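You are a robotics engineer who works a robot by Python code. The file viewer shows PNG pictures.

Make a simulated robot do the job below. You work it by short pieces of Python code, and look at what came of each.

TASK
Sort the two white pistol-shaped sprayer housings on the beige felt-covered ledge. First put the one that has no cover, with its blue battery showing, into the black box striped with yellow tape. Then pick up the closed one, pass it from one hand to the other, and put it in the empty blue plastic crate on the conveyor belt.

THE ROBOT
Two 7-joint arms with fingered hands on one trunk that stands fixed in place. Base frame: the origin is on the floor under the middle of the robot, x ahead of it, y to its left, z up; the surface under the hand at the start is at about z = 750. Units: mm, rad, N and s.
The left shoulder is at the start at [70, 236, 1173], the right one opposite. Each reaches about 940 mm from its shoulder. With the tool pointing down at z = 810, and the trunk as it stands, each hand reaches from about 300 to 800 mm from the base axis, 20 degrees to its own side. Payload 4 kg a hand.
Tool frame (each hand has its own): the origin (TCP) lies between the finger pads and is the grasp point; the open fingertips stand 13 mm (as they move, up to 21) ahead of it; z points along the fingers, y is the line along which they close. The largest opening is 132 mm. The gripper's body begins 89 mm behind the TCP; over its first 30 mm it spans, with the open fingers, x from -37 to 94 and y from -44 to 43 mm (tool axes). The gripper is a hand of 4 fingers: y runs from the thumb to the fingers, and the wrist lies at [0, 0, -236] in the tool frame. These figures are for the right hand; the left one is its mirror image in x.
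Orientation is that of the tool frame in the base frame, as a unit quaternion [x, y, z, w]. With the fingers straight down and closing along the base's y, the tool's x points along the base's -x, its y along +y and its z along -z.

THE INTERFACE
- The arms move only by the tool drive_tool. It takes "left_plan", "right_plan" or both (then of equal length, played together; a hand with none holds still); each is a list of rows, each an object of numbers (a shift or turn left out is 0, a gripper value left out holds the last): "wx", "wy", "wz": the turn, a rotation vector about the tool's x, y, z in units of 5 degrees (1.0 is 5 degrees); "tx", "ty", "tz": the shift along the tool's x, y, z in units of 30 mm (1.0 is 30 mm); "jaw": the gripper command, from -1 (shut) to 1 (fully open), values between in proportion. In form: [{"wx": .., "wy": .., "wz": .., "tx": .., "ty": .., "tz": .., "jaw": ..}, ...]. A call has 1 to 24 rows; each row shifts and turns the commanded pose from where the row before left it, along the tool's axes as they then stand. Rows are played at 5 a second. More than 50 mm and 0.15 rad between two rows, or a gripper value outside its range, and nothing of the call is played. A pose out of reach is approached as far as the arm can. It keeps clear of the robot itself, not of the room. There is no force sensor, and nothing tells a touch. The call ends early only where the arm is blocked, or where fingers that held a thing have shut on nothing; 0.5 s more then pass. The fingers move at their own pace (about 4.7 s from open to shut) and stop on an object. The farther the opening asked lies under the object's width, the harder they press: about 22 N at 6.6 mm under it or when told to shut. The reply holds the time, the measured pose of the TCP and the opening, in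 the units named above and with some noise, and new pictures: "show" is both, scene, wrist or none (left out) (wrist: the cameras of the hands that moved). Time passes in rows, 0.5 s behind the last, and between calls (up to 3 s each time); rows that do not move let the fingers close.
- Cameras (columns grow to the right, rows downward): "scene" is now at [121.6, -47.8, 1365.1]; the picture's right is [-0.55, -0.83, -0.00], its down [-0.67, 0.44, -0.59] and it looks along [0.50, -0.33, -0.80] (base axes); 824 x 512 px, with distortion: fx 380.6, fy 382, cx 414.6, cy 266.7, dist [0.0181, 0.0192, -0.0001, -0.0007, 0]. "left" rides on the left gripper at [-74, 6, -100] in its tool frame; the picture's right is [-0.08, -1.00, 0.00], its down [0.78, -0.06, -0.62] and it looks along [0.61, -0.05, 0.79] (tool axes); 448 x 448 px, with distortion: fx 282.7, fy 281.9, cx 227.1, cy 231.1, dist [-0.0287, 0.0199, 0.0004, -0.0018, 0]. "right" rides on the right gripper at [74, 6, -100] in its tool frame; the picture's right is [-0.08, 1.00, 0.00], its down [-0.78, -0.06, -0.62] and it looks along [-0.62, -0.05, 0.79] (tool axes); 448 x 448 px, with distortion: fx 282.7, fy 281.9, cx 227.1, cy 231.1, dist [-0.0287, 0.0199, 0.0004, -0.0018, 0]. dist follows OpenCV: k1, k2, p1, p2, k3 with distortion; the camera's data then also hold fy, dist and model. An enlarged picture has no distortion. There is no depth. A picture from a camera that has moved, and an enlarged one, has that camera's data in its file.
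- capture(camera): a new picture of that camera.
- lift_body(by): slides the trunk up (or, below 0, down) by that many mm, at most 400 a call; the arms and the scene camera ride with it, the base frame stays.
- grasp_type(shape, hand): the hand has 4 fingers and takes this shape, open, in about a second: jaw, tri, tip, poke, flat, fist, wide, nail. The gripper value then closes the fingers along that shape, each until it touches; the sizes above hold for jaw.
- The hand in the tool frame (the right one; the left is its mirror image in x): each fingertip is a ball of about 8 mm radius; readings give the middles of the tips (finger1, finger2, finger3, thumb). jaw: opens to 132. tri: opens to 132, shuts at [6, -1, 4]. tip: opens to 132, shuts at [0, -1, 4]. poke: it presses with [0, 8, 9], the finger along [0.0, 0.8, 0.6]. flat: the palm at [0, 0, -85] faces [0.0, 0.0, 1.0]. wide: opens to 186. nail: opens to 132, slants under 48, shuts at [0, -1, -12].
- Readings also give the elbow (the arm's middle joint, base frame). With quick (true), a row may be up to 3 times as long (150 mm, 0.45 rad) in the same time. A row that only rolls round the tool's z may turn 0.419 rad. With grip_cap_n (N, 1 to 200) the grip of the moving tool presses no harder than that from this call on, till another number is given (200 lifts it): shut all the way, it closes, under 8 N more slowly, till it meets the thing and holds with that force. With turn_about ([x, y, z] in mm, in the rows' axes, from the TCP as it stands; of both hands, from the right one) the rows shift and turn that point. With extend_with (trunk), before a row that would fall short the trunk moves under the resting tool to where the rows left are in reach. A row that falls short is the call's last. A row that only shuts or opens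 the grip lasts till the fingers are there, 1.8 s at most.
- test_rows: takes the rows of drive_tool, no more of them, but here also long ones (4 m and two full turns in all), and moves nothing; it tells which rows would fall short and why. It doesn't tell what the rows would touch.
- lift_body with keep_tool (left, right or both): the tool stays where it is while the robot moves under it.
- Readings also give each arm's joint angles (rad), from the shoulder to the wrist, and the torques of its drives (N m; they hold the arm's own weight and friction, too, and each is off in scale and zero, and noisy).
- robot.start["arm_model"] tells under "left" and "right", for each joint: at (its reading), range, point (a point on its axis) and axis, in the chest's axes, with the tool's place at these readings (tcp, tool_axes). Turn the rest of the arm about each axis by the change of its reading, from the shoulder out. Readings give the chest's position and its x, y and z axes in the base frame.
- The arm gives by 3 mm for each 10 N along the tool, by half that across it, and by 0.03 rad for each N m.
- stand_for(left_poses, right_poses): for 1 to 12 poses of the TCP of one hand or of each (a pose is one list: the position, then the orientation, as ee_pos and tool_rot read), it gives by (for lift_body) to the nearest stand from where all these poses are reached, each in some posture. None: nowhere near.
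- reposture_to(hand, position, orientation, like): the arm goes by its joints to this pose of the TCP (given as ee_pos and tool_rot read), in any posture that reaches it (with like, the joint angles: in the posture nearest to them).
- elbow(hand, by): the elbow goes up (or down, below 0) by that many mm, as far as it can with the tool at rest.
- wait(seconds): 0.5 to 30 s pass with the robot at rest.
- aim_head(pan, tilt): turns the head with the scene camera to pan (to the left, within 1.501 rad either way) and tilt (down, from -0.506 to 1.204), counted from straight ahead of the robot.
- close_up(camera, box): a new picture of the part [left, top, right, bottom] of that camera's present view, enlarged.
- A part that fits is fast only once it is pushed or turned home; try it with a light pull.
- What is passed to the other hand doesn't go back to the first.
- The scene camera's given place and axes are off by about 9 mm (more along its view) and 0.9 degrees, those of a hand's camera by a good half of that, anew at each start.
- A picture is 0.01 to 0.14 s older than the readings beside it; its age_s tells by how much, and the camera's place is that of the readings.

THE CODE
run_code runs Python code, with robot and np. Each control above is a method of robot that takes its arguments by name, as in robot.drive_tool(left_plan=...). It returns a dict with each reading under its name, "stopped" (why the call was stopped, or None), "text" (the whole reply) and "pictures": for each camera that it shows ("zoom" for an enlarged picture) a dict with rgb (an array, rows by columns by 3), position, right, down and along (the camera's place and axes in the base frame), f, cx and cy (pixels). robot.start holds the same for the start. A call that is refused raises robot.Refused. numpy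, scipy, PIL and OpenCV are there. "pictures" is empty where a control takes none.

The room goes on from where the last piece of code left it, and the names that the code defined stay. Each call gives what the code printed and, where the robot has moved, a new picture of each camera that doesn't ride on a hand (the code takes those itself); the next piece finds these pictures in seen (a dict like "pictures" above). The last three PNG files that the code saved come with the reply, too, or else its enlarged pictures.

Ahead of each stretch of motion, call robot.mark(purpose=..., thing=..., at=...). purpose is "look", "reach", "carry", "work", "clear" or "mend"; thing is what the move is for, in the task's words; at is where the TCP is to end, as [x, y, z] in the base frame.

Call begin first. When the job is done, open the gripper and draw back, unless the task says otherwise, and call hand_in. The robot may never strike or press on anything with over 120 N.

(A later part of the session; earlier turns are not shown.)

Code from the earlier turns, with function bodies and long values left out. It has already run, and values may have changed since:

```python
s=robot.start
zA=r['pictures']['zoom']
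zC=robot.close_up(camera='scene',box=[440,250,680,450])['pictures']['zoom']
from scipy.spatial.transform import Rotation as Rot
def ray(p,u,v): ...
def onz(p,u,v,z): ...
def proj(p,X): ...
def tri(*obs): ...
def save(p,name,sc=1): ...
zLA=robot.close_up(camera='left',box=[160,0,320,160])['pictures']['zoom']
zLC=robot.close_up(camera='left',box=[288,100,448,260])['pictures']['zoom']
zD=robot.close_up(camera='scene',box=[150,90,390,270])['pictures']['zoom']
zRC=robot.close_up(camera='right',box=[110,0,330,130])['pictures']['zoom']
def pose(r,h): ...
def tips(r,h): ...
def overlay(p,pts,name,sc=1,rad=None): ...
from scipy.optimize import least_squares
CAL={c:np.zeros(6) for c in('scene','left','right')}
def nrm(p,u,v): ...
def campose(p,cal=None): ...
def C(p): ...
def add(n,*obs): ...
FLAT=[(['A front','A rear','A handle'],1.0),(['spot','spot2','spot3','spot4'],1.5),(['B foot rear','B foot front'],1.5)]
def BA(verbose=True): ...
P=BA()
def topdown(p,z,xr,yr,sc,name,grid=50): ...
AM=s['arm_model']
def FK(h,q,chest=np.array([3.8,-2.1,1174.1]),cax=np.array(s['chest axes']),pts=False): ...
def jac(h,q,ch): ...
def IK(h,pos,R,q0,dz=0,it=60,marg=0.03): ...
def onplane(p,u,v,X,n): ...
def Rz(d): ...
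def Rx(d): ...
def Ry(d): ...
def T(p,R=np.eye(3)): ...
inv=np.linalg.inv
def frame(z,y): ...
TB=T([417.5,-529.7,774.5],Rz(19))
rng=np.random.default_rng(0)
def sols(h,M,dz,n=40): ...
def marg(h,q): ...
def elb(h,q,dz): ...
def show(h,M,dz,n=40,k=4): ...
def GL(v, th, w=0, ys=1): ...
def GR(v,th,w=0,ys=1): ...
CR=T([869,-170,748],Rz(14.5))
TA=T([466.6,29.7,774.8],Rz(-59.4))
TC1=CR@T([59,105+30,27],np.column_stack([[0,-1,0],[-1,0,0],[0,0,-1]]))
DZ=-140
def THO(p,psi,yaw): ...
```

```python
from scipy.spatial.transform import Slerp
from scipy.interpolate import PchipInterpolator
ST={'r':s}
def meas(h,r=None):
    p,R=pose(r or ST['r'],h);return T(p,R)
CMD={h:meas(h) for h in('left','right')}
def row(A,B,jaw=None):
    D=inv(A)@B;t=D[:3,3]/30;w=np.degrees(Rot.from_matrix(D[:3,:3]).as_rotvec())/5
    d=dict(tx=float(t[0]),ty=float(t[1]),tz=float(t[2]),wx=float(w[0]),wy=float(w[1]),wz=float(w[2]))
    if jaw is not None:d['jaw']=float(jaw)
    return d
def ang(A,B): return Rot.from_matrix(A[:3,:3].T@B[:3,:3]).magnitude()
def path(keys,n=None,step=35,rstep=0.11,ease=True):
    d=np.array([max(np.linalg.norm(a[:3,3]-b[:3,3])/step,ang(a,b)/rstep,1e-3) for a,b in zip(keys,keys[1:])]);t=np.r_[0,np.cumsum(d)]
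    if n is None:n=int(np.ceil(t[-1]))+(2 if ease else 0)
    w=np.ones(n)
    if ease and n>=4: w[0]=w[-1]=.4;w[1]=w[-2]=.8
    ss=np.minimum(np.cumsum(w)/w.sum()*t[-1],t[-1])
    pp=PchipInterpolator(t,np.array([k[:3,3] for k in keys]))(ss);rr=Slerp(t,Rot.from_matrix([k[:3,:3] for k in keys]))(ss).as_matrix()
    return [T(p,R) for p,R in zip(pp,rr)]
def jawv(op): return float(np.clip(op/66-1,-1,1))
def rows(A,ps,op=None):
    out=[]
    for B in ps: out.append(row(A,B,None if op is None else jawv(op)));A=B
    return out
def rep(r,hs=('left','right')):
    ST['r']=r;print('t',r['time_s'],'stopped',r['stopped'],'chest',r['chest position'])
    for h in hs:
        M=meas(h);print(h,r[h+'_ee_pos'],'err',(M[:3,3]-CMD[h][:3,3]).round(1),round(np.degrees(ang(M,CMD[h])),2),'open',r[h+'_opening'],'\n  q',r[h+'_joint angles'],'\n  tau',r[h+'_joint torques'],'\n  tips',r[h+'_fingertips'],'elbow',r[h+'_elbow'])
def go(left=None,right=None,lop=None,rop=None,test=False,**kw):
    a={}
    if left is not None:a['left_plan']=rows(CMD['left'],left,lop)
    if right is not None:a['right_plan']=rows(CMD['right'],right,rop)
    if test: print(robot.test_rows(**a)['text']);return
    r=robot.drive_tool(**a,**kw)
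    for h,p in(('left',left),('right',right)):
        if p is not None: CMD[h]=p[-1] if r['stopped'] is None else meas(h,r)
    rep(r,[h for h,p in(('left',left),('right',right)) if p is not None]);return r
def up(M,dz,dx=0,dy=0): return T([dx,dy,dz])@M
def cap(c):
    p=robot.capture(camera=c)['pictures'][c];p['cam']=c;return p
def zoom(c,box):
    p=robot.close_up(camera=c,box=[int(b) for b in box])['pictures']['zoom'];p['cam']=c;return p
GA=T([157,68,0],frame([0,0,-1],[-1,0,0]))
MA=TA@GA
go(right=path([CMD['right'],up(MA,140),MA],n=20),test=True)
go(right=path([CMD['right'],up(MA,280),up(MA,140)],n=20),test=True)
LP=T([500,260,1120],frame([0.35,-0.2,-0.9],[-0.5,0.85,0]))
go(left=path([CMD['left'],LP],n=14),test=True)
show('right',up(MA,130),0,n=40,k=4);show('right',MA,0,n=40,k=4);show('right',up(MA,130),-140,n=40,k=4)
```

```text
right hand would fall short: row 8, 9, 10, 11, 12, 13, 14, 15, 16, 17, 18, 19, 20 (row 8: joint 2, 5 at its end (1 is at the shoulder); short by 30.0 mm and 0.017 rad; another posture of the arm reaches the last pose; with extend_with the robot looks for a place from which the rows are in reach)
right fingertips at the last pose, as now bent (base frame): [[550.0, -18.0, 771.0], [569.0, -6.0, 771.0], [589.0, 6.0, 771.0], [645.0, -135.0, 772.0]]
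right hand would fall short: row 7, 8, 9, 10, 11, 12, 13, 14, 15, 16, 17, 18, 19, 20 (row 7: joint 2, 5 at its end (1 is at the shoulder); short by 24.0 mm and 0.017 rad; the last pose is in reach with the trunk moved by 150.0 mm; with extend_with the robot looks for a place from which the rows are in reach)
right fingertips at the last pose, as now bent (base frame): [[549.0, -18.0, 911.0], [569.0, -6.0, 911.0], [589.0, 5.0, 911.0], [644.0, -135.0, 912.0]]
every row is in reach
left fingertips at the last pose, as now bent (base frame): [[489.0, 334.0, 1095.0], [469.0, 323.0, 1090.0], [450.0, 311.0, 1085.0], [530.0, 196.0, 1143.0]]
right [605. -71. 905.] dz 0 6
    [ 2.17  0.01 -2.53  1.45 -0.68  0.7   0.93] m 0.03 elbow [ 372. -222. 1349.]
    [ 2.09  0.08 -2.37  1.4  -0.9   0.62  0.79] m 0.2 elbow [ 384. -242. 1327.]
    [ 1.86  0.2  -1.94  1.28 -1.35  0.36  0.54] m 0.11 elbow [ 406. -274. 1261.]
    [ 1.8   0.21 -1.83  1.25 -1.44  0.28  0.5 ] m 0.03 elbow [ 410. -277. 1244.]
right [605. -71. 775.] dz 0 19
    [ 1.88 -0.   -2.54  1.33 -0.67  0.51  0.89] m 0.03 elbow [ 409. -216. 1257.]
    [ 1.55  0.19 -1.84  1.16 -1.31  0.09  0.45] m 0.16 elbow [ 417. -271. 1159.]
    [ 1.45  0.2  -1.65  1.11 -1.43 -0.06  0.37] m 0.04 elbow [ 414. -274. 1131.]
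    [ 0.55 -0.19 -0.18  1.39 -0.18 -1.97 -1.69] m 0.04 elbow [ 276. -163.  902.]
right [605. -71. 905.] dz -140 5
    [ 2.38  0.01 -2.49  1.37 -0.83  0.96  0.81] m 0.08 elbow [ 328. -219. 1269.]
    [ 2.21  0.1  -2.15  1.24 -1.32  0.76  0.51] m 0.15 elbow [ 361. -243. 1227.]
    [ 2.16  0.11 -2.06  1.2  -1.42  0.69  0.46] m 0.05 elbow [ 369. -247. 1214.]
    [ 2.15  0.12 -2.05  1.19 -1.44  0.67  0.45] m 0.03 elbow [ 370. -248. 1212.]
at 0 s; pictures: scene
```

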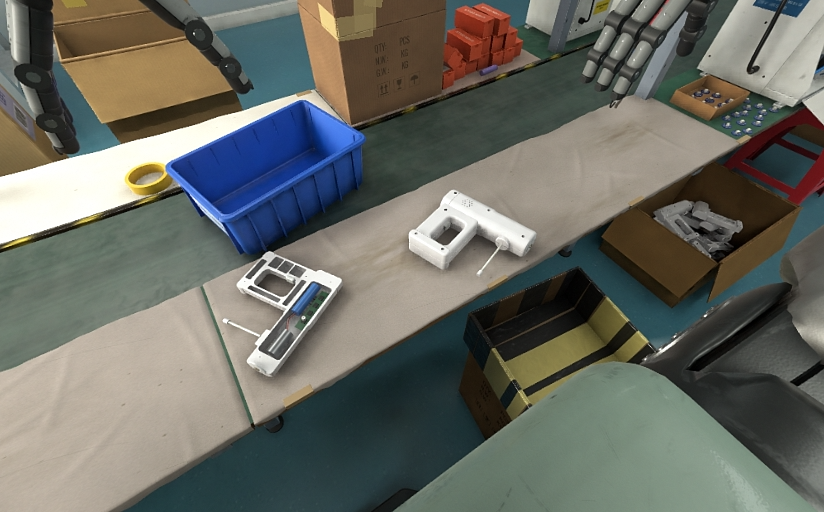

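```python
MB=TB@GL(92,45,0,-1)
LP=T([520,190,1030],MB[:3,:3])
pl=path([CMD['left'],LP],step=40,rstep=0.125);print(len(pl))
go(left=pl,test=True)
PRE=up(MA,130)
qg,e=IK('right',PRE[:3,3],PRE[:3,:3],[2.0,0.14,-2.2,1.36,-1.1,0.52,0.68]);print(qg,e)
q0=np.array(s['right_joint angles'])
for a in np.linspace(0,1,11):
    p,R,ps,_=FK('right',q0+(qg-q0)*a,pts=True);l=CMD['right'][:3,3];d=PRE[:3,3]-l;d/=np.linalg.norm(d)
    print(round(a,1),p.round(),R[:,2].round(2),ps[3].round(),round(np.linalg.norm(np.cross(p-l,d))))
q=np.array(s['left_joint angles'])
for M in pl[::3]+[pl[-1]]:
    q,e=IK('left',M[:3,3],M[:3,:3],q);print(q.round(2),round(e,1),elb('left',q,0).round())
```

```text
19
every row is in reach
left fingertips at the last pose, as now bent (base frame): [[444.0, 179.0, 1011.0], [449.0, 164.0, 1027.0], [455.0, 148.0, 1043.0], [591.0, 213.0, 1028.0]]
[ 2.     0.139 -2.199  1.358 -1.102  0.53   0.675] 0.018200049635452853
0.0 [ 374. -553. 1148.] [ 0. -0. -1.] [  90. -468. 1434.] 5
0.1 [ 353. -585. 1083.] [ 0.09  0.2  -0.97] [  53. -524. 1370.] 73
0.2 [ 358. -574. 1003.] [ 0.15  0.4  -0.91] [  45. -562. 1293.] 141
0.3 [ 388. -524.  929.] [ 0.16  0.56 -0.81] [  68. -581. 1217.] 184
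0.4 [ 432. -443.  876.] [ 0.1   0.69 -0.72] [ 118. -580. 1156.] 194
0.5 [ 476. -346.  849.] [-0.    0.75 -0.67] [ 186. -559. 1119.] 175
0.6 [ 508. -247.  842.] [-0.12  0.73 -0.67] [ 260. -521. 1112.] 140
0.7 [ 528. -163.  847.] [-0.22  0.64 -0.73] [ 327. -468. 1134.] 105
0.8 [ 544. -104.  856.] [-0.25  0.48 -0.84] [ 375. -404. 1180.] 79
0.9 [567. -74. 872.] [-0.18  0.25 -0.95] [ 399. -333. 1239.] 50
1.0 [605. -71. 905.] [ 0.  0. -1.] [ 394. -258. 1302.] 0
[ 2.48 -0.19 -2.21  1.07 -1.44  1.17 -2.08] 0.0 [ 291.  146. 1429.]
[ 2.36  0.1  -1.98  1.26 -1.43  0.97 -1.71] 0.0 [ 325.  241. 1413.]
[ 2.22  0.38 -1.8   1.46 -1.39  0.82 -1.33] 0.0 [ 342.  336. 1370.]
[ 2.09  0.64 -1.68  1.65 -1.31  0.71 -0.99] 0.0 [ 332.  417. 1318.]
[ 1.96  0.88 -1.6   1.81 -1.21  0.61 -0.68] 0.1 [ 299.  483. 1267.]
[ 1.84  1.1  -1.54  1.95 -1.08  0.51 -0.41] 0.1 [ 249.  531. 1224.]
[ 1.76  1.25 -1.53  2.04 -0.97  0.43 -0.23] 0.0 [ 206.  556. 1201.]
[ 1.76  1.25 -1.53  2.04 -0.97  0.43 -0.23] 0.0 [ 206.  556. 1201.]
at 0 s; pictures: scene
```

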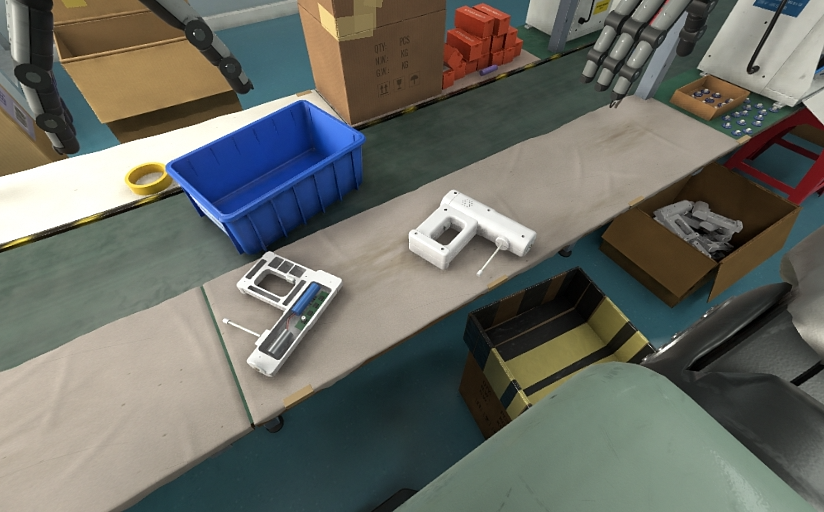

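```python
for hz,dx,dy in[(220,-10,-30),(260,-20,-50)]:
    PRE=up(MA,hz,dx,dy)
    qg,e=IK('right',PRE[:3,3],PRE[:3,:3],[2.2,0.14,-2.2,1.36,-1.15,0.7,0.68]);print(qg,e)
    for a in np.linspace(0,1,11):
        p,R,ps,_=FK('right',q0+(qg-q0)*a,pts=True);l=CMD['right'][:3,3];d=PRE[:3,3]-l;d/=np.linalg.norm(d)
        print(round(a,1),p.round(),(p+R@[0,-80,8]).round(),round(np.linalg.norm(np.cross(p-l,d))))
```

```text
[ 2.2    0.198 -2.231  1.431 -1.147  0.678  0.637] 0.008667294111316852
0.0 [ 374. -553. 1148.] [ 374. -633. 1141.] 5
0.1 [ 352. -581. 1089.] [ 340. -656. 1063.] 65
0.2 [ 358. -567. 1017.] [ 343. -633.  974.] 129
0.3 [ 391. -515.  953.] [ 377. -571.  898.] 172
0.4 [ 438. -434.  913.] [ 427. -482.  850.] 184
0.5 [ 482. -339.  899.] [ 477. -383.  832.] 167
0.6 [ 513. -245.  904.] [ 516. -289.  837.] 135
0.7 [ 531. -167.  917.] [ 544. -216.  855.] 103
0.8 [ 544. -115.  933.] [ 568. -172.  882.] 80
0.9 [563. -94. 955.] [ 598. -158.  922.] 52
1.0 [ 595. -101.  995.] [ 636. -170.  987.] 0
[ 2.286  0.241 -2.235  1.464 -1.195  0.733  0.593] 0.06262720936563285
0.0 [ 374. -553. 1148.] [ 374. -633. 1141.] 5
0.1 [ 350. -579. 1092.] [ 339. -654. 1066.] 61
0.2 [ 357. -564. 1024.] [ 342. -631.  981.] 123
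0.3 [ 390. -513.  965.] [ 377. -569.  909.] 166
0.4 [ 436. -434.  930.] [ 428. -482.  866.] 180
0.5 [ 480. -342.  921.] [ 478. -385.  853.] 166
0.6 [ 510. -251.  930.] [ 517. -294.  863.] 136
0.7 [ 528. -176.  947.] [ 544. -224.  885.] 106
0.8 [ 540. -128.  966.] [ 566. -184.  915.] 82
0.9 [ 557. -110.  991.] [ 593. -174.  958.] 52
1.0 [ 585. -121. 1035.] [ 626. -190. 1027.] 0
at 0 s; pictures: none, as the robot has not moved
```

```python
LP=T([520,200,1040],MB[:3,:3])
pl=path([CMD['left'],LP],step=40,rstep=0.125)
robot.mark(purpose='reach',thing='closed sprayer housing (left hand turns to its ready pose, making room for the right)',at=[float(x) for x in LP[:3,3]])
r=go(left=pl,lop=116)
L1=cap('left');S1=cap('scene')
assert r['stopped'] is None
robot.mark(purpose='reach',thing='sprayer housing with no cover',at=[float(x) for x in MA[:3,3]])
r=robot.reposture_to(hand='right',position=[float(x) for x in PRE[:3,3]],orientation=[float(x) for x in Rot.from_matrix(PRE[:3,:3]).as_quat()],like=[float(x) for x in qg])
CMD['right']=PRE;rep(r)
R1=cap('right');save(R1,'r1.png',2);save(L1,'l1.png',2)
```

```text
t 4.9 stopped None chest [3.8, -0.8, 1173.2]
left [517.7, 202.2, 1041.5] err [-2.3  2.2  1.5] 0.18 open 116.4 
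  q [1.988, 1.279, -1.761, 2.044, -0.918, 0.489, -0.22] 
  tau [12.55, -4.0, 10.71, -0.46, 1.38, 0.39, -0.1] 
  tips [[-22.8, 65.5, 5.9], [0.7, 65.6, 6.5], [23.0, 65.7, 6.1], [-0.8, -68.6, 3.3]] elbow [191.4, 557.4, 1223.0]
t 11.1 stopped None chest [3.7, 0.7, 1173.2]
left [518.1, 201.4, 1041.1] err [-1.9  1.4  1.1] 0.29 open 116.4 
  q [1.988, 1.281, -1.759, 2.049, -0.918, 0.487, -0.216] 
  tau [12.43, -4.64, 10.73, -0.83, 1.41, 0.27, -0.13] 
  tips [[-22.8, 65.5, 5.9], [0.7, 65.6, 6.5], [23.0, 65.7, 6.1], [-0.8, -68.6, 3.3]] elbow [189.0, 560.0, 1215.7]
right [585.1, -121.3, 1034.3] err [ 0.1 -0.5 -0.5] 0.18 open 131.8 
  q [2.274, 0.264, -2.19, 1.475, -1.237, 0.703, 0.581] 
  tau [22.09, 0.93, 6.25, -5.27, -0.13, 0.03, 0.01] 
  tips [[23.3, 74.7, 4.1], [0.0, 74.1, 5.6], [-23.0, 73.7, 4.5], [-0.5, -75.5, 3.5]] elbow [342.9, -301.4, 1380.1]
at 11 s; pictures: scene, r1.png, l1.png
```

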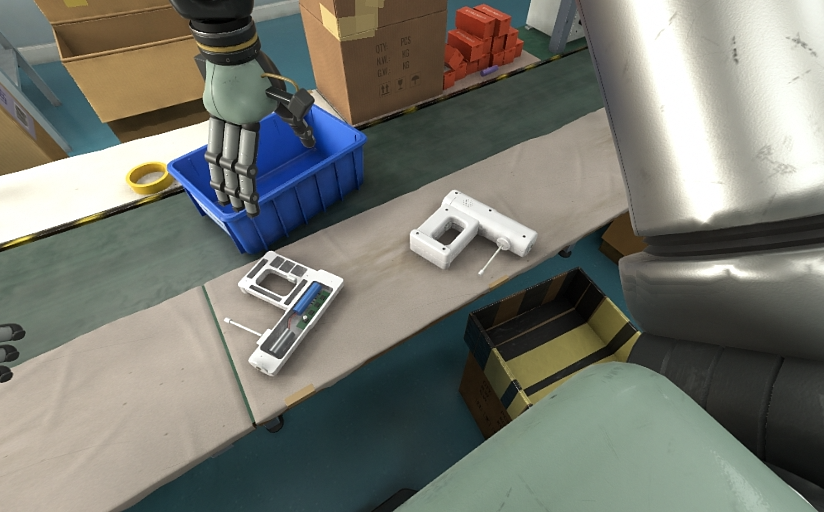

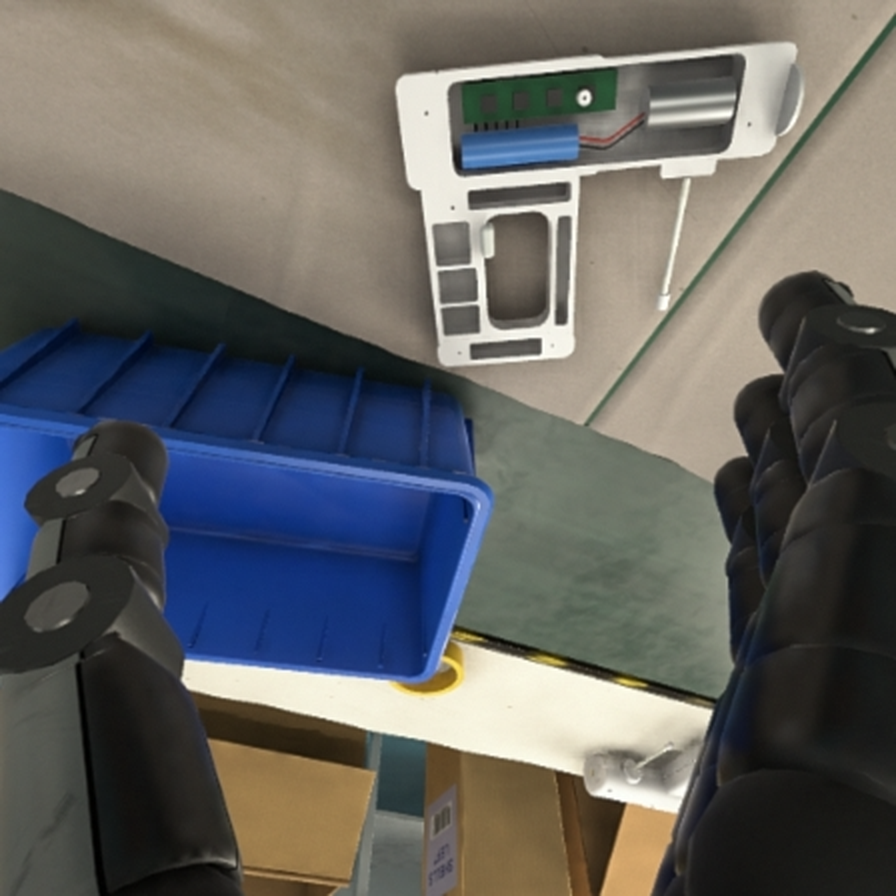

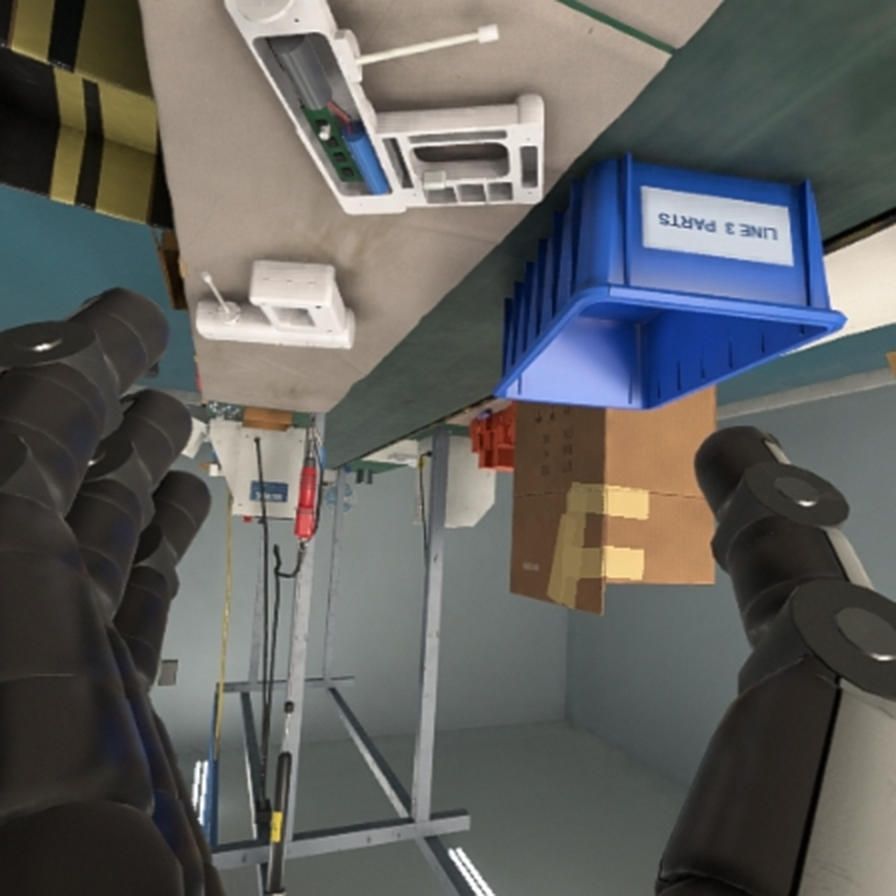

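```python
zR1A=zoom('right',[190,0,410,220]);zR1D=zoom('right',[60,160,260,360]);zS1=zoom('scene',[150,20,370,230])
overlay(C(zR1A),[P[n] for n in P if n[0]=='A'],'a.png',2);save(zR1D,'b.png',2);overlay(C(zS1),tips(r,'right'),'c.png',2,8)
```

```text
at 11 s; pictures: a.png, b.png, c.png
```

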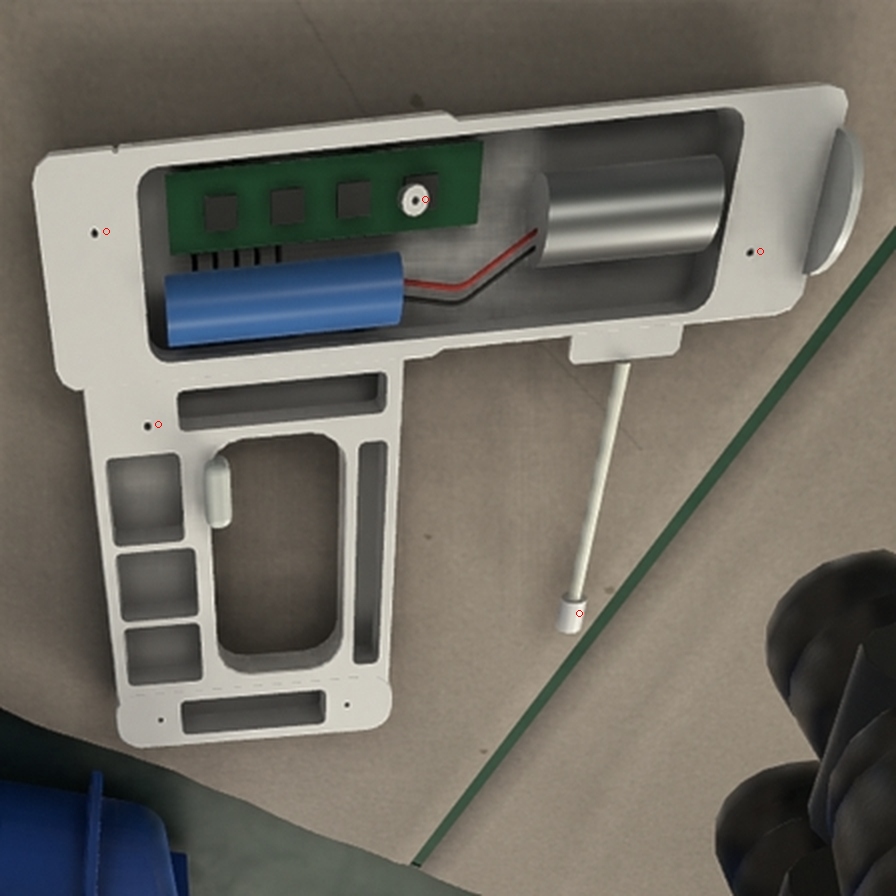

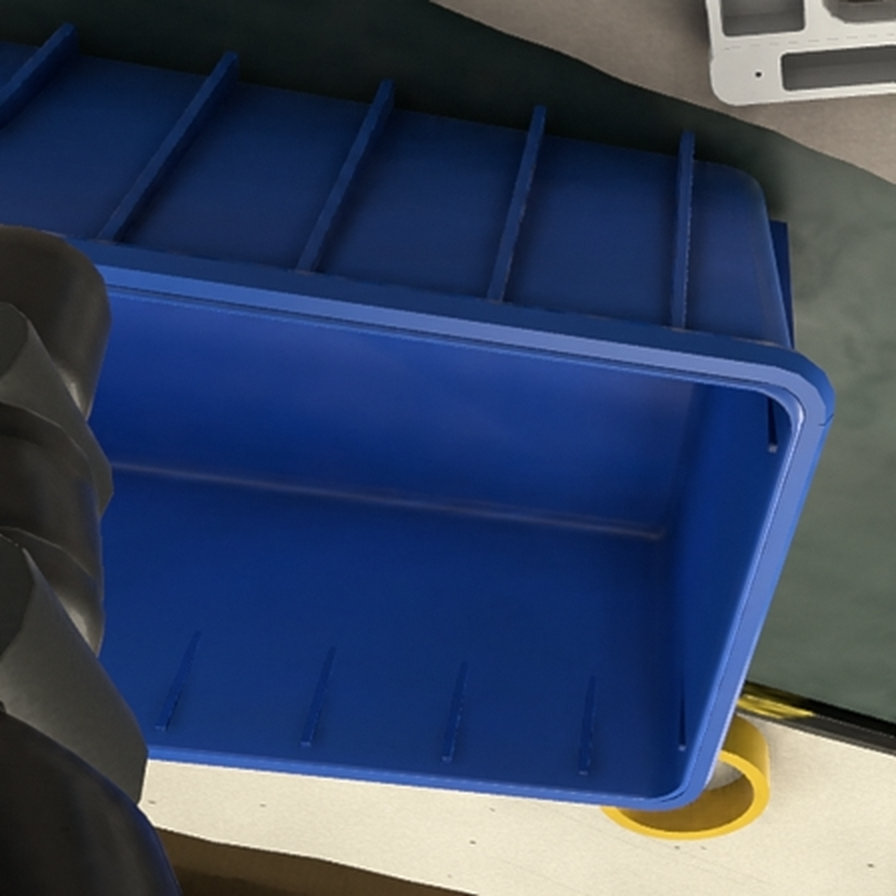

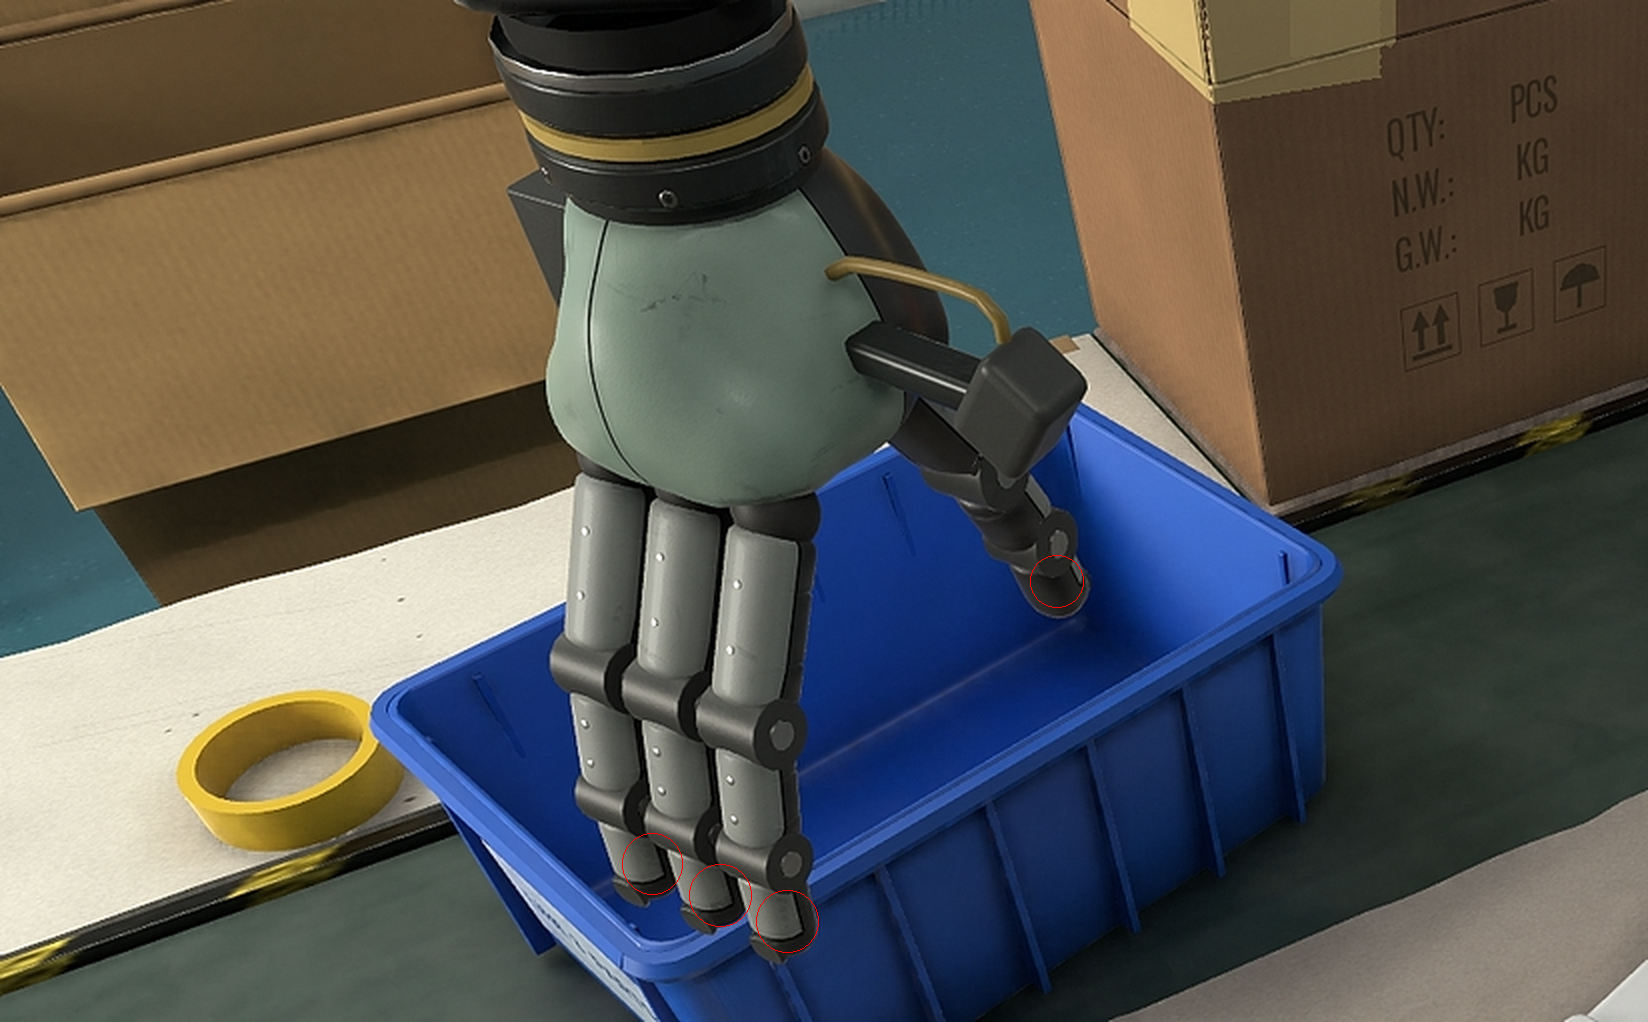

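```python
def h2(u,v): return (u/2-.25,v/2-.25)
for n,uv in [('A front',(750,252.5)),('A rear',(94.5,233)),('A handle',(147.5,426)),('A post',(415,200.5)),('A tube',(571,615))]: add(n,(zR1A,*h2(*uv)))
add('A foot rear',(zR1A,*h2(160.5,720)),(zA,337.5,87.5));add('A foot front',(zR1A,*h2(347,705)),(zA,267,163.5))
add('spot5',(zR1A,*h2(428,537)),(zLA,136.5,73));add('spot6',(zR1A,*h2(609,590)),(zLA,12,88),(zA,198,329));add('spot7',(zR1A,*h2(483,751)),(zA,166.5,237))
FLAT[1]=(['spot','spot2','spot3','spot5','spot6','spot7'],1.0);FLAT[0]=(['A front','A rear','A handle','A foot rear','A foot front'],1.0)
for n,a,b in[('cr4',(179,201),(583,771)),('cr5',(243,169),(447,758)),('cr6',(304,139),(307,743)),('cr7',(362,110),(162,727)),('cr8',(151,236),(682,748)),('cr9',(270,346),(773,449)),('rb1',(395,456),(688,133)),('rb2',(453,418),(541,107)),('rb3',(508,382),(388,82)),('rb4',(561,347),(231,55)),('rb5',(610,314),(70,26))]: add(n,(zD,*a),(zR1D,*h2(*b)))
FLAT.append((['cr1','cr2','cr3','cr4','cr5','cr6','cr7','cr8','cr9'],1.0));FLAT.append((['rib bot','rb1','rb2','rb3','rb4','rb5'],1.5))
P=BA()
MODEL={'front':(18.5,10),'mid':(111,-10),'post':(111,-10),'rear':(197,-10),'handle':(187,40.3),'foot rear':(192,137),'foot front':(126,137)}
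def fit2(pre,z):
    ns=[n for n in MODEL if pre+' '+n in P];a=np.array([MODEL[n] for n in ns]);b=np.array([P[pre+' '+n][:2] for n in ns])
    a0,b0=a-a.mean(0),b-b.mean(0);th=np.degrees(np.arctan2((a0[:,0]*b0[:,1]-a0[:,1]*b0[:,0]).sum(),(a0*b0).sum()))
    R=Rz(th);t=b.mean(0)-R[:2,:2]@a.mean(0);print(pre,t,th,np.abs(b-(a@R[:2,:2].T+t)).max());return T([*t,z],R)
print();TA=fit2('A',P['A handle'][2]);TB=fit2('B',P['B nozzle'][2])
```

```text
cost 13.067381999762846
scene [ 1.759 -8.302 -2.757] [ 0.833 -0.166 -0.42 ]
left [ 2.202 -1.908 -0.745] [0.163 0.046 0.349]
right [ 1.739 -0.498 -1.968] [-0.385  0.146  0.602]
A front [486.1  17.  777.9] [0.1, 0.1, 0.1]
A rear [ 559.8 -145.8  777.9] [0.1, 0.1, 0.1]
A handle [ 597.5 -111.6  777.9] [0.1, 0.1, 0.1]
A post [516.1 -72.  777. ] [0.1, 0.1, 0.1]
A tube [591.9  45.  766.9] [0.6, 0.7, 0.1]
B front [ 432.4 -512.   802.9] [0.2, 0.2]
B mid [ 526.  -501.5  804.2] [0.2, 0.2]
B rear [ 606.9 -473.5  805.1] [0.2, 0.2]
B handle [ 581.5 -429.3  798.6] [0.2, 0.2]
B foot rear [ 555.1 -336.5  803.3] [0.5, 0.2, 0.4]
B foot front [ 493.1 -357.9  803.5] [0.4, 0.1, 0.3]
B tube [ 427.4 -402.9  767. ] [0.3, 0.2, 0.2]
B nozzle [ 418.1 -527.4  777.9] [0.4, 0.4]
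spot [ 488.9 -441.6  751.3] [0.2, 0.2]
spot2 [ 414.4 -423.8  751.3] [0.1, 0.1]
spot3 [ 406.3 -513.5  751.3] [0.0, 0.0]
rib bot [ 790.8 -322.   749.2] [0.4, 0.4]
cr1 [ 998.7 -269.   869.4] [0.1, 0.1]
cr2 [ 827.2 -348.6  869.3] [0.5, 0.5]
cr3 [ 982.1 -309.1  869.7] [0.1, 0.1]
box FR [ 407.4 -766.1  550.6] [1.1, 1.1]
box Rs [ 300.6 -753.6  548.4] [0.4, 0.4]
box Ls [ 348.2 -414.9  555.7] [0.7, 0.7]
box L1 [ 208.2 -398.7  549.5] [0.6, 0.6]
box L2 [ 240.9 -402.8  550.8] [0.6, 0.6]
box L3 [ 266.1 -406.3  552.2] [0.2, 0.2]
box R1 [ 163.8 -735.1  546.5] [0.2, 0.2]
box R2 [ 196.2 -736.7  550.9] [0.2, 0.2]
A foot rear [682.3 -65.8 778. ] [0.3, 0.3]
A foot front [649.2 -10.3 778.1] [0.4, 0.4]
spot5 [593.9  -7.9 751.4] [0.1, 0.1]
spot6 [582.   60.2 751. ] [0.2, 0.4, 0.2]
spot7 [652.9  58.1 751.2] [0.1, 0.1]
cr4 [932.3 -18.4 869.4] [0.0, 0.0]
cr5 [945.5 -68.  869.5] [0.1, 0.1]
cr6 [ 958.  -117.7  869.5] [0.0, 0.0]
cr7 [ 970.4 -167.8  869.5] [0.4, 0.4]
cr8 [901.7   8.8 869.6] [0.1, 0.1]
cr9 [747.9 -30.2 869.4] [0.9, 0.9]
rb1 [727.1 -70.7 749.3] [0.7, 0.7]
rb2 [ 739.7 -120.9  749.3] [0.7, 0.7]
rb3 [ 753.1 -171.3  749.1] [0.6, 0.6]
rb4 [ 766.  -221.7  749.2] [0.1, 0.1]
rb5 [ 778.3 -271.7  749.3] [0.1, 0.1]
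scene [-0.1  0.9  0.3]; scene [ 0.5 -0.   0.9]; scene [-0.7 -0.7  0.6]; scene [-1.  -0.6  0. ]; scene [-0.6 -0.8  0.8]; scene [0.9 0.1 0.7]; right [-0.1  0.6 -0.6]; right [-0.9 -0.7 -0.9]; left [ 0.8  0.7 -1.2]; left [ 0.9 -1.2 -1.3]; 
A [467.241  28.244] -59.16044988811687 0.9531854000786097
B [ 417.665 -527.802] 18.812827100568366 0.46106301512696746
at 11 s; pictures: none, as the robot has not moved
```

```python
GA=T([157,68,-3.5],frame([0,0,-1],[-1,0,0]));MA=TA@GA
pa=path([CMD['right'],up(MA,90),MA],step=28)
go(right=pa,test=True)
robot.mark(purpose='reach',thing='sprayer housing with no cover',at=[float(x) for x in MA[:3,3]])
r=go(right=pa,rop=114)
R2=cap('right');save(R2,'r2.png',2);z=zoom('scene',[190,170,400,380]);save(z,'z.png',1.5)
```

```text
every row is in reach
right fingertips at the last pose, as now bent (base frame): [[548.0, -20.0, 769.0], [568.0, -8.0, 769.0], [588.0, 4.0, 769.0], [645.0, -136.0, 770.0]]
t 14.6 stopped None chest [4.0, 1.0, 1173.4]
right [606.0, -72.3, 774.6] err [-0.1 -0.6  0.2] 0.35 open 113.5 
  q [1.751, 0.127, -2.217, 1.279, -1.011, 0.337, 0.658] 
  tau [24.31, 0.11, 6.22, -3.38, -0.03, 0.18, -0.02] 
  tips [[22.6, 65.5, 4.8], [0.4, 65.4, 4.8], [-22.5, 64.8, 4.9], [-0.1, -67.6, 2.2]] elbow [415.4, -256.9, 1216.0]
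at 15 s; pictures: scene, r2.png, z.png
```

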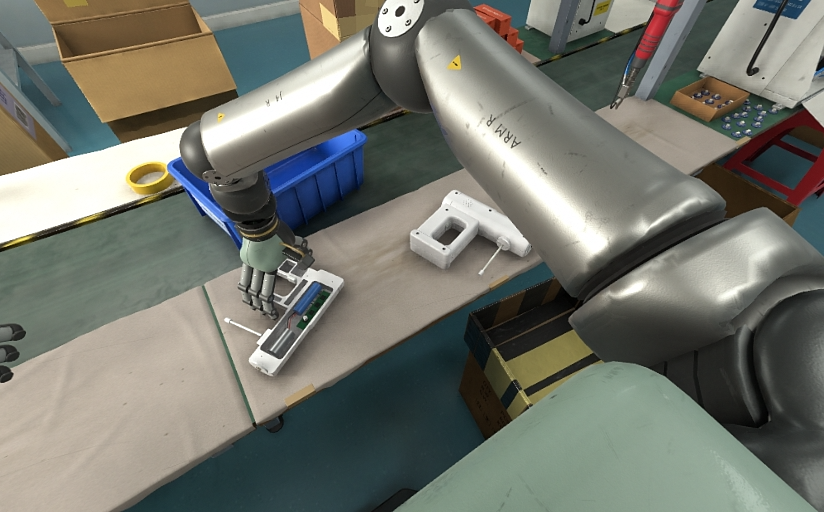

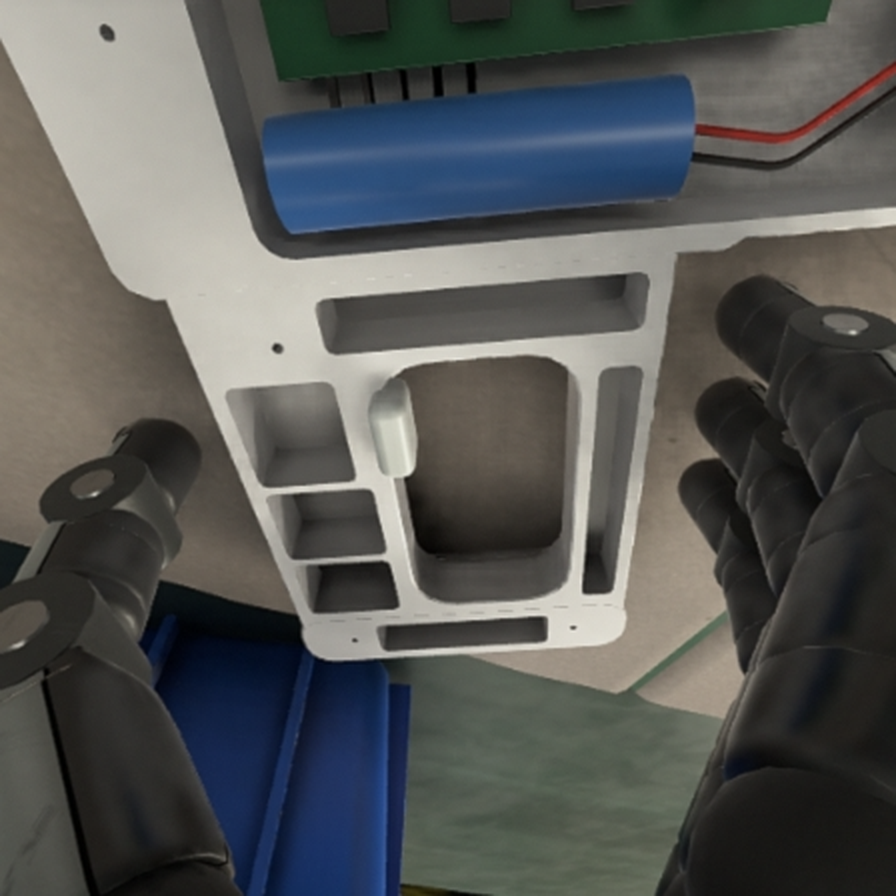

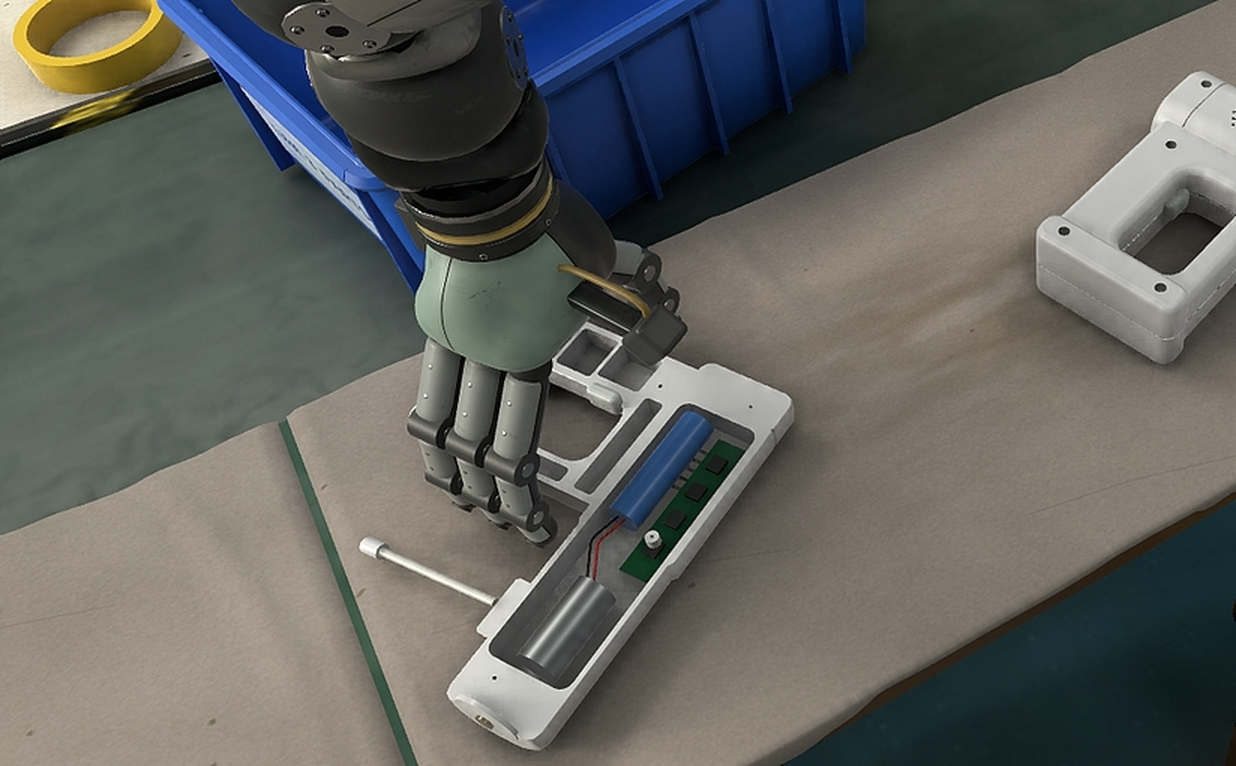

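```python
for n,uv in [('A rear',(107.5,32.5)),('A handle',(277.5,348)),('A foot rear',(354.5,640)),('A foot front',(573,627.5))]:
    print(n,proj(C(R2),P[n])*2,uv);add(n,(R2,*h2(*uv)))
def taus(h,n=12):
    return np.mean([robot.capture(camera=h)[h+'_joint torques'] for _ in range(n)],0)
try: tau0=taus('right');print(tau0)
except Exception as e: print('no readings',e)
MA=up(MA,-2.5)
r=go(right=[MA,MA,MA,MA],rop=0)
R3=cap('right');save(R3,'r3.png',2)
```

```text
A rear [105.9    39.846] (107.5, 32.5)
A handle [276.638 353.414] (277.5, 348)
A foot rear [354.057 643.387] (354.5, 640)
A foot front [571.576 630.952] (573, 627.5)
no readings 'right_joint torques'
t 15.8 stopped None chest [4.0, 1.1, 1173.4]
right [605.4, -71.4, 772.2] err [-0.7  0.3  0.3] 0.24 open 90.9 
  q [1.745, 0.124, -2.218, 1.276, -1.007, 0.335, 0.658] 
  tau [25.12, 0.6, 6.15, -3.26, -0.21, -0.13, 0.0] 
  tips [[22.4, 51.1, 5.6], [0.5, 50.9, 4.6], [-22.9, 51.1, 5.3], [1.0, -57.5, 3.7]] elbow [416.5, -255.3, 1215.5]
at 16 s; pictures: scene, r3.png
```

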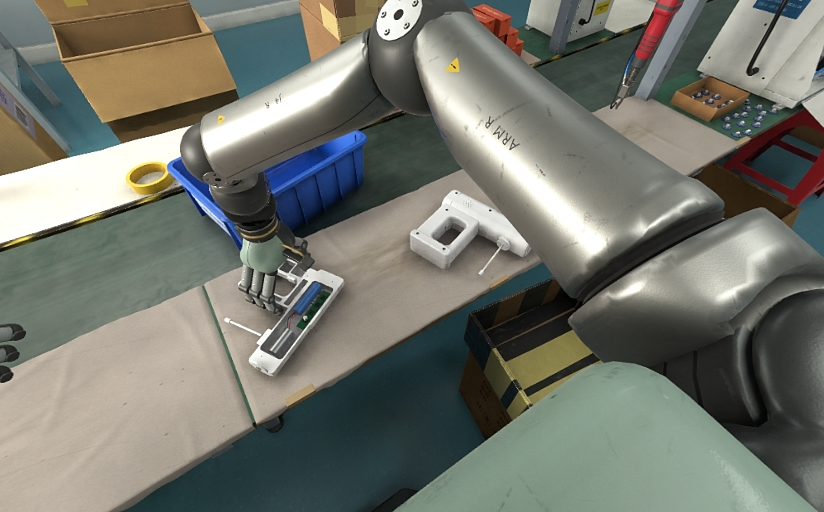

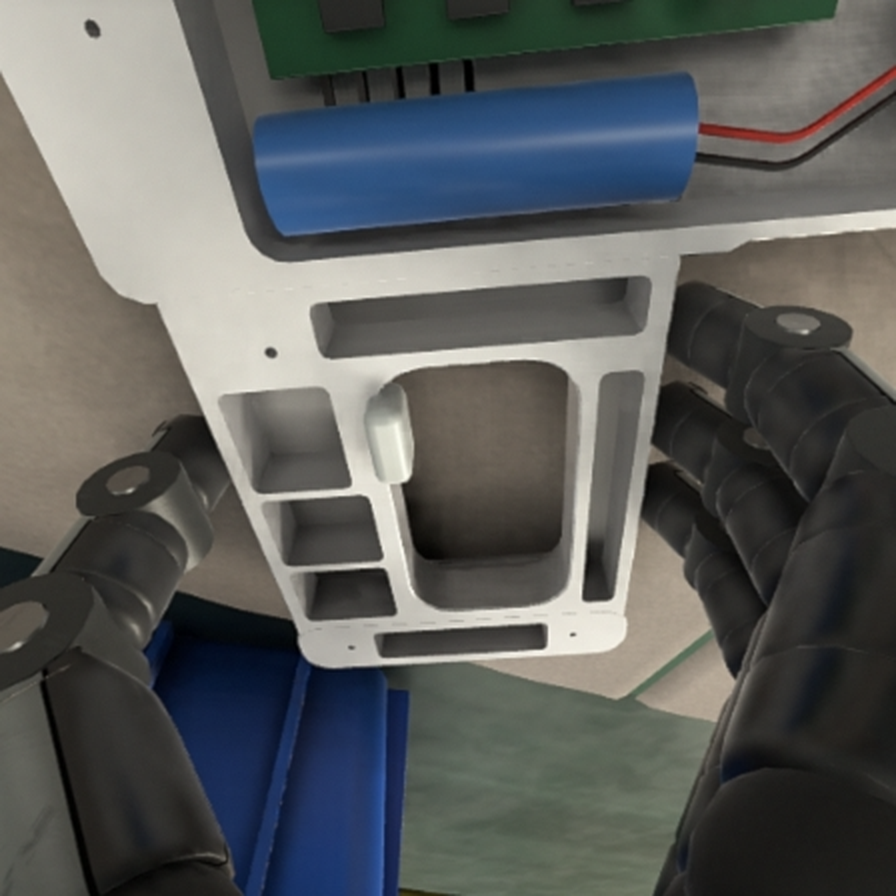

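```python
P=BA(False);TA=fit2('A',P['A handle'][2]);TB=fit2('B',P['B nozzle'][2]);print(CAL,P['spot'])
zr=np.mean([P[n][2] for n in P if n.startswith('box')])
bc=[onz(C(zC),*uv,zr) for uv in[(183,162),(463,43)]]+[onz(C(zLC),*uv,zr) for uv in[(365,377),(104,331)]];print(np.round(bc),np.mean(bc,0))
print('box floor',tri((C(zC),484,185),(C(zRC),58,43)),tri((C(zC),452,148),(C(zRC),66,98)))
def inhand(p,h,obs,M0,r=None):
    # obs: (object point, u, v); returns object pose in base
    q=C(p);R=np.column_stack([q['right'],q['down'],q['along']]);N=[nrm(p,u,v) for _,u,v in obs]
    def mk(x): return M0@T([156,70,0])@T(x[:3],Rot.from_rotvec(x[3:]/100).as_matrix())@T([-156,-70,0])
    def f(x):
        M=mk(x);o=[]
        for (X,_,_),n in zip(obs,N):
            c=R.T@((M@np.r_[X,1])[:3]-q['position']);o+=list((c[:2]/c[2]-n)*283)
        return o
    res=least_squares(f,np.zeros(6));print('fit shift',res.x[:3].round(1),'rot deg',np.degrees(res.x[3:]/100).round(1),'px',np.abs(res.fun).max().round(2));return mk(res.x)
oA={n:(inv(TA)@np.r_[P['A '+n],1])[:3] for n in('rear','handle','foot rear','foot front')}
TA3=inhand(R3,'right',[(oA['rear'],*h2(92.5,28)),(oA['handle'],*h2(271,352.5)),(oA['foot rear'],*h2(351.5,647.5)),(oA['foot front'],*h2(573,634.5))],TA)
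GAm=inv(TA3)@meas('right');print(GAm)
ctr=np.mean(bc,0)
TA_box=T([ctr[0]-5,ctr[1]+10,424+26.6],Rz(-97.5))@T([-105,-60,0])
MBox=TA_box@GAm;print(MBox)
robot.mark(purpose='carry',thing='sprayer housing with no cover, to the black box striped with yellow tape',at=[float(x) for x in MBox[:3,3]])
M1=up(MA,90,-30,-30)
r=go(right=path([MA,up(MA,35),M1],step=22))
R4=cap('right');save(R4,'r4.png',2)
```

```text
A [466.957  28.327] -59.22246757321944 0.787686428172151
B [ 416.806 -527.702] 18.75755327105047 0.5010080328177651
{'scene': array([ 1.075, -9.121, -2.99 ,  0.012, -0.001, -0.007]), 'left': array([ 2.224, -1.983, -0.578,  0.002,  0.   ,  0.007]), 'right': array([ 1.745,  0.282, -1.756, -0.003,  0.002,  0.011])} [ 488.012 -441.494  750.944]
[[ 451. -430.  550.]
 [ 404. -766.  550.]
 [  72. -719.  550.]
 [ 116. -385.  550.]] [ 260.73  -575.022  550.238]
box floor (array([ 298.586, -745.488,  424.982]), [0.4, 0.4]) (array([ 350.6  , -750.415,  426.541]), [0.9, 0.9])
fit shift [-0.6  0.3  0.5] rot deg [ 0.  -0.1 -0.1] px 0.01
[[ -0.002  -1.     -0.002 157.147]
 [ -1.      0.002  -0.001  67.646]
 [  0.001   0.002  -1.     -5.429]
 [  0.      0.      0.      1.   ]]
[[  -0.991    0.133   -0.001  256.504]
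 [   0.133    0.991    0.002 -617.721]
 [   0.001    0.002   -1.     445.171]
 [   0.       0.       0.       1.   ]]
t 17.7 stopped None chest [4.0, 0.7, 1173.2]
right [576.1, -100.3, 862.6] err [-0.   1.4  0.7] 0.33 open 82.8 
  q [1.941, 0.281, -2.152, 1.545, -1.103, 0.358, 0.712] 
  tau [23.47, 0.01, 7.61, -3.44, -0.17, 0.28, -0.08] 
  tips [[23.0, 48.9, 4.9], [0.0, 48.9, 4.7], [-23.4, 48.6, 4.7], [0.2, -55.6, 2.7]] elbow [394.2, -306.0, 1280.5]
at 18 s; pictures: scene, r4.png
```

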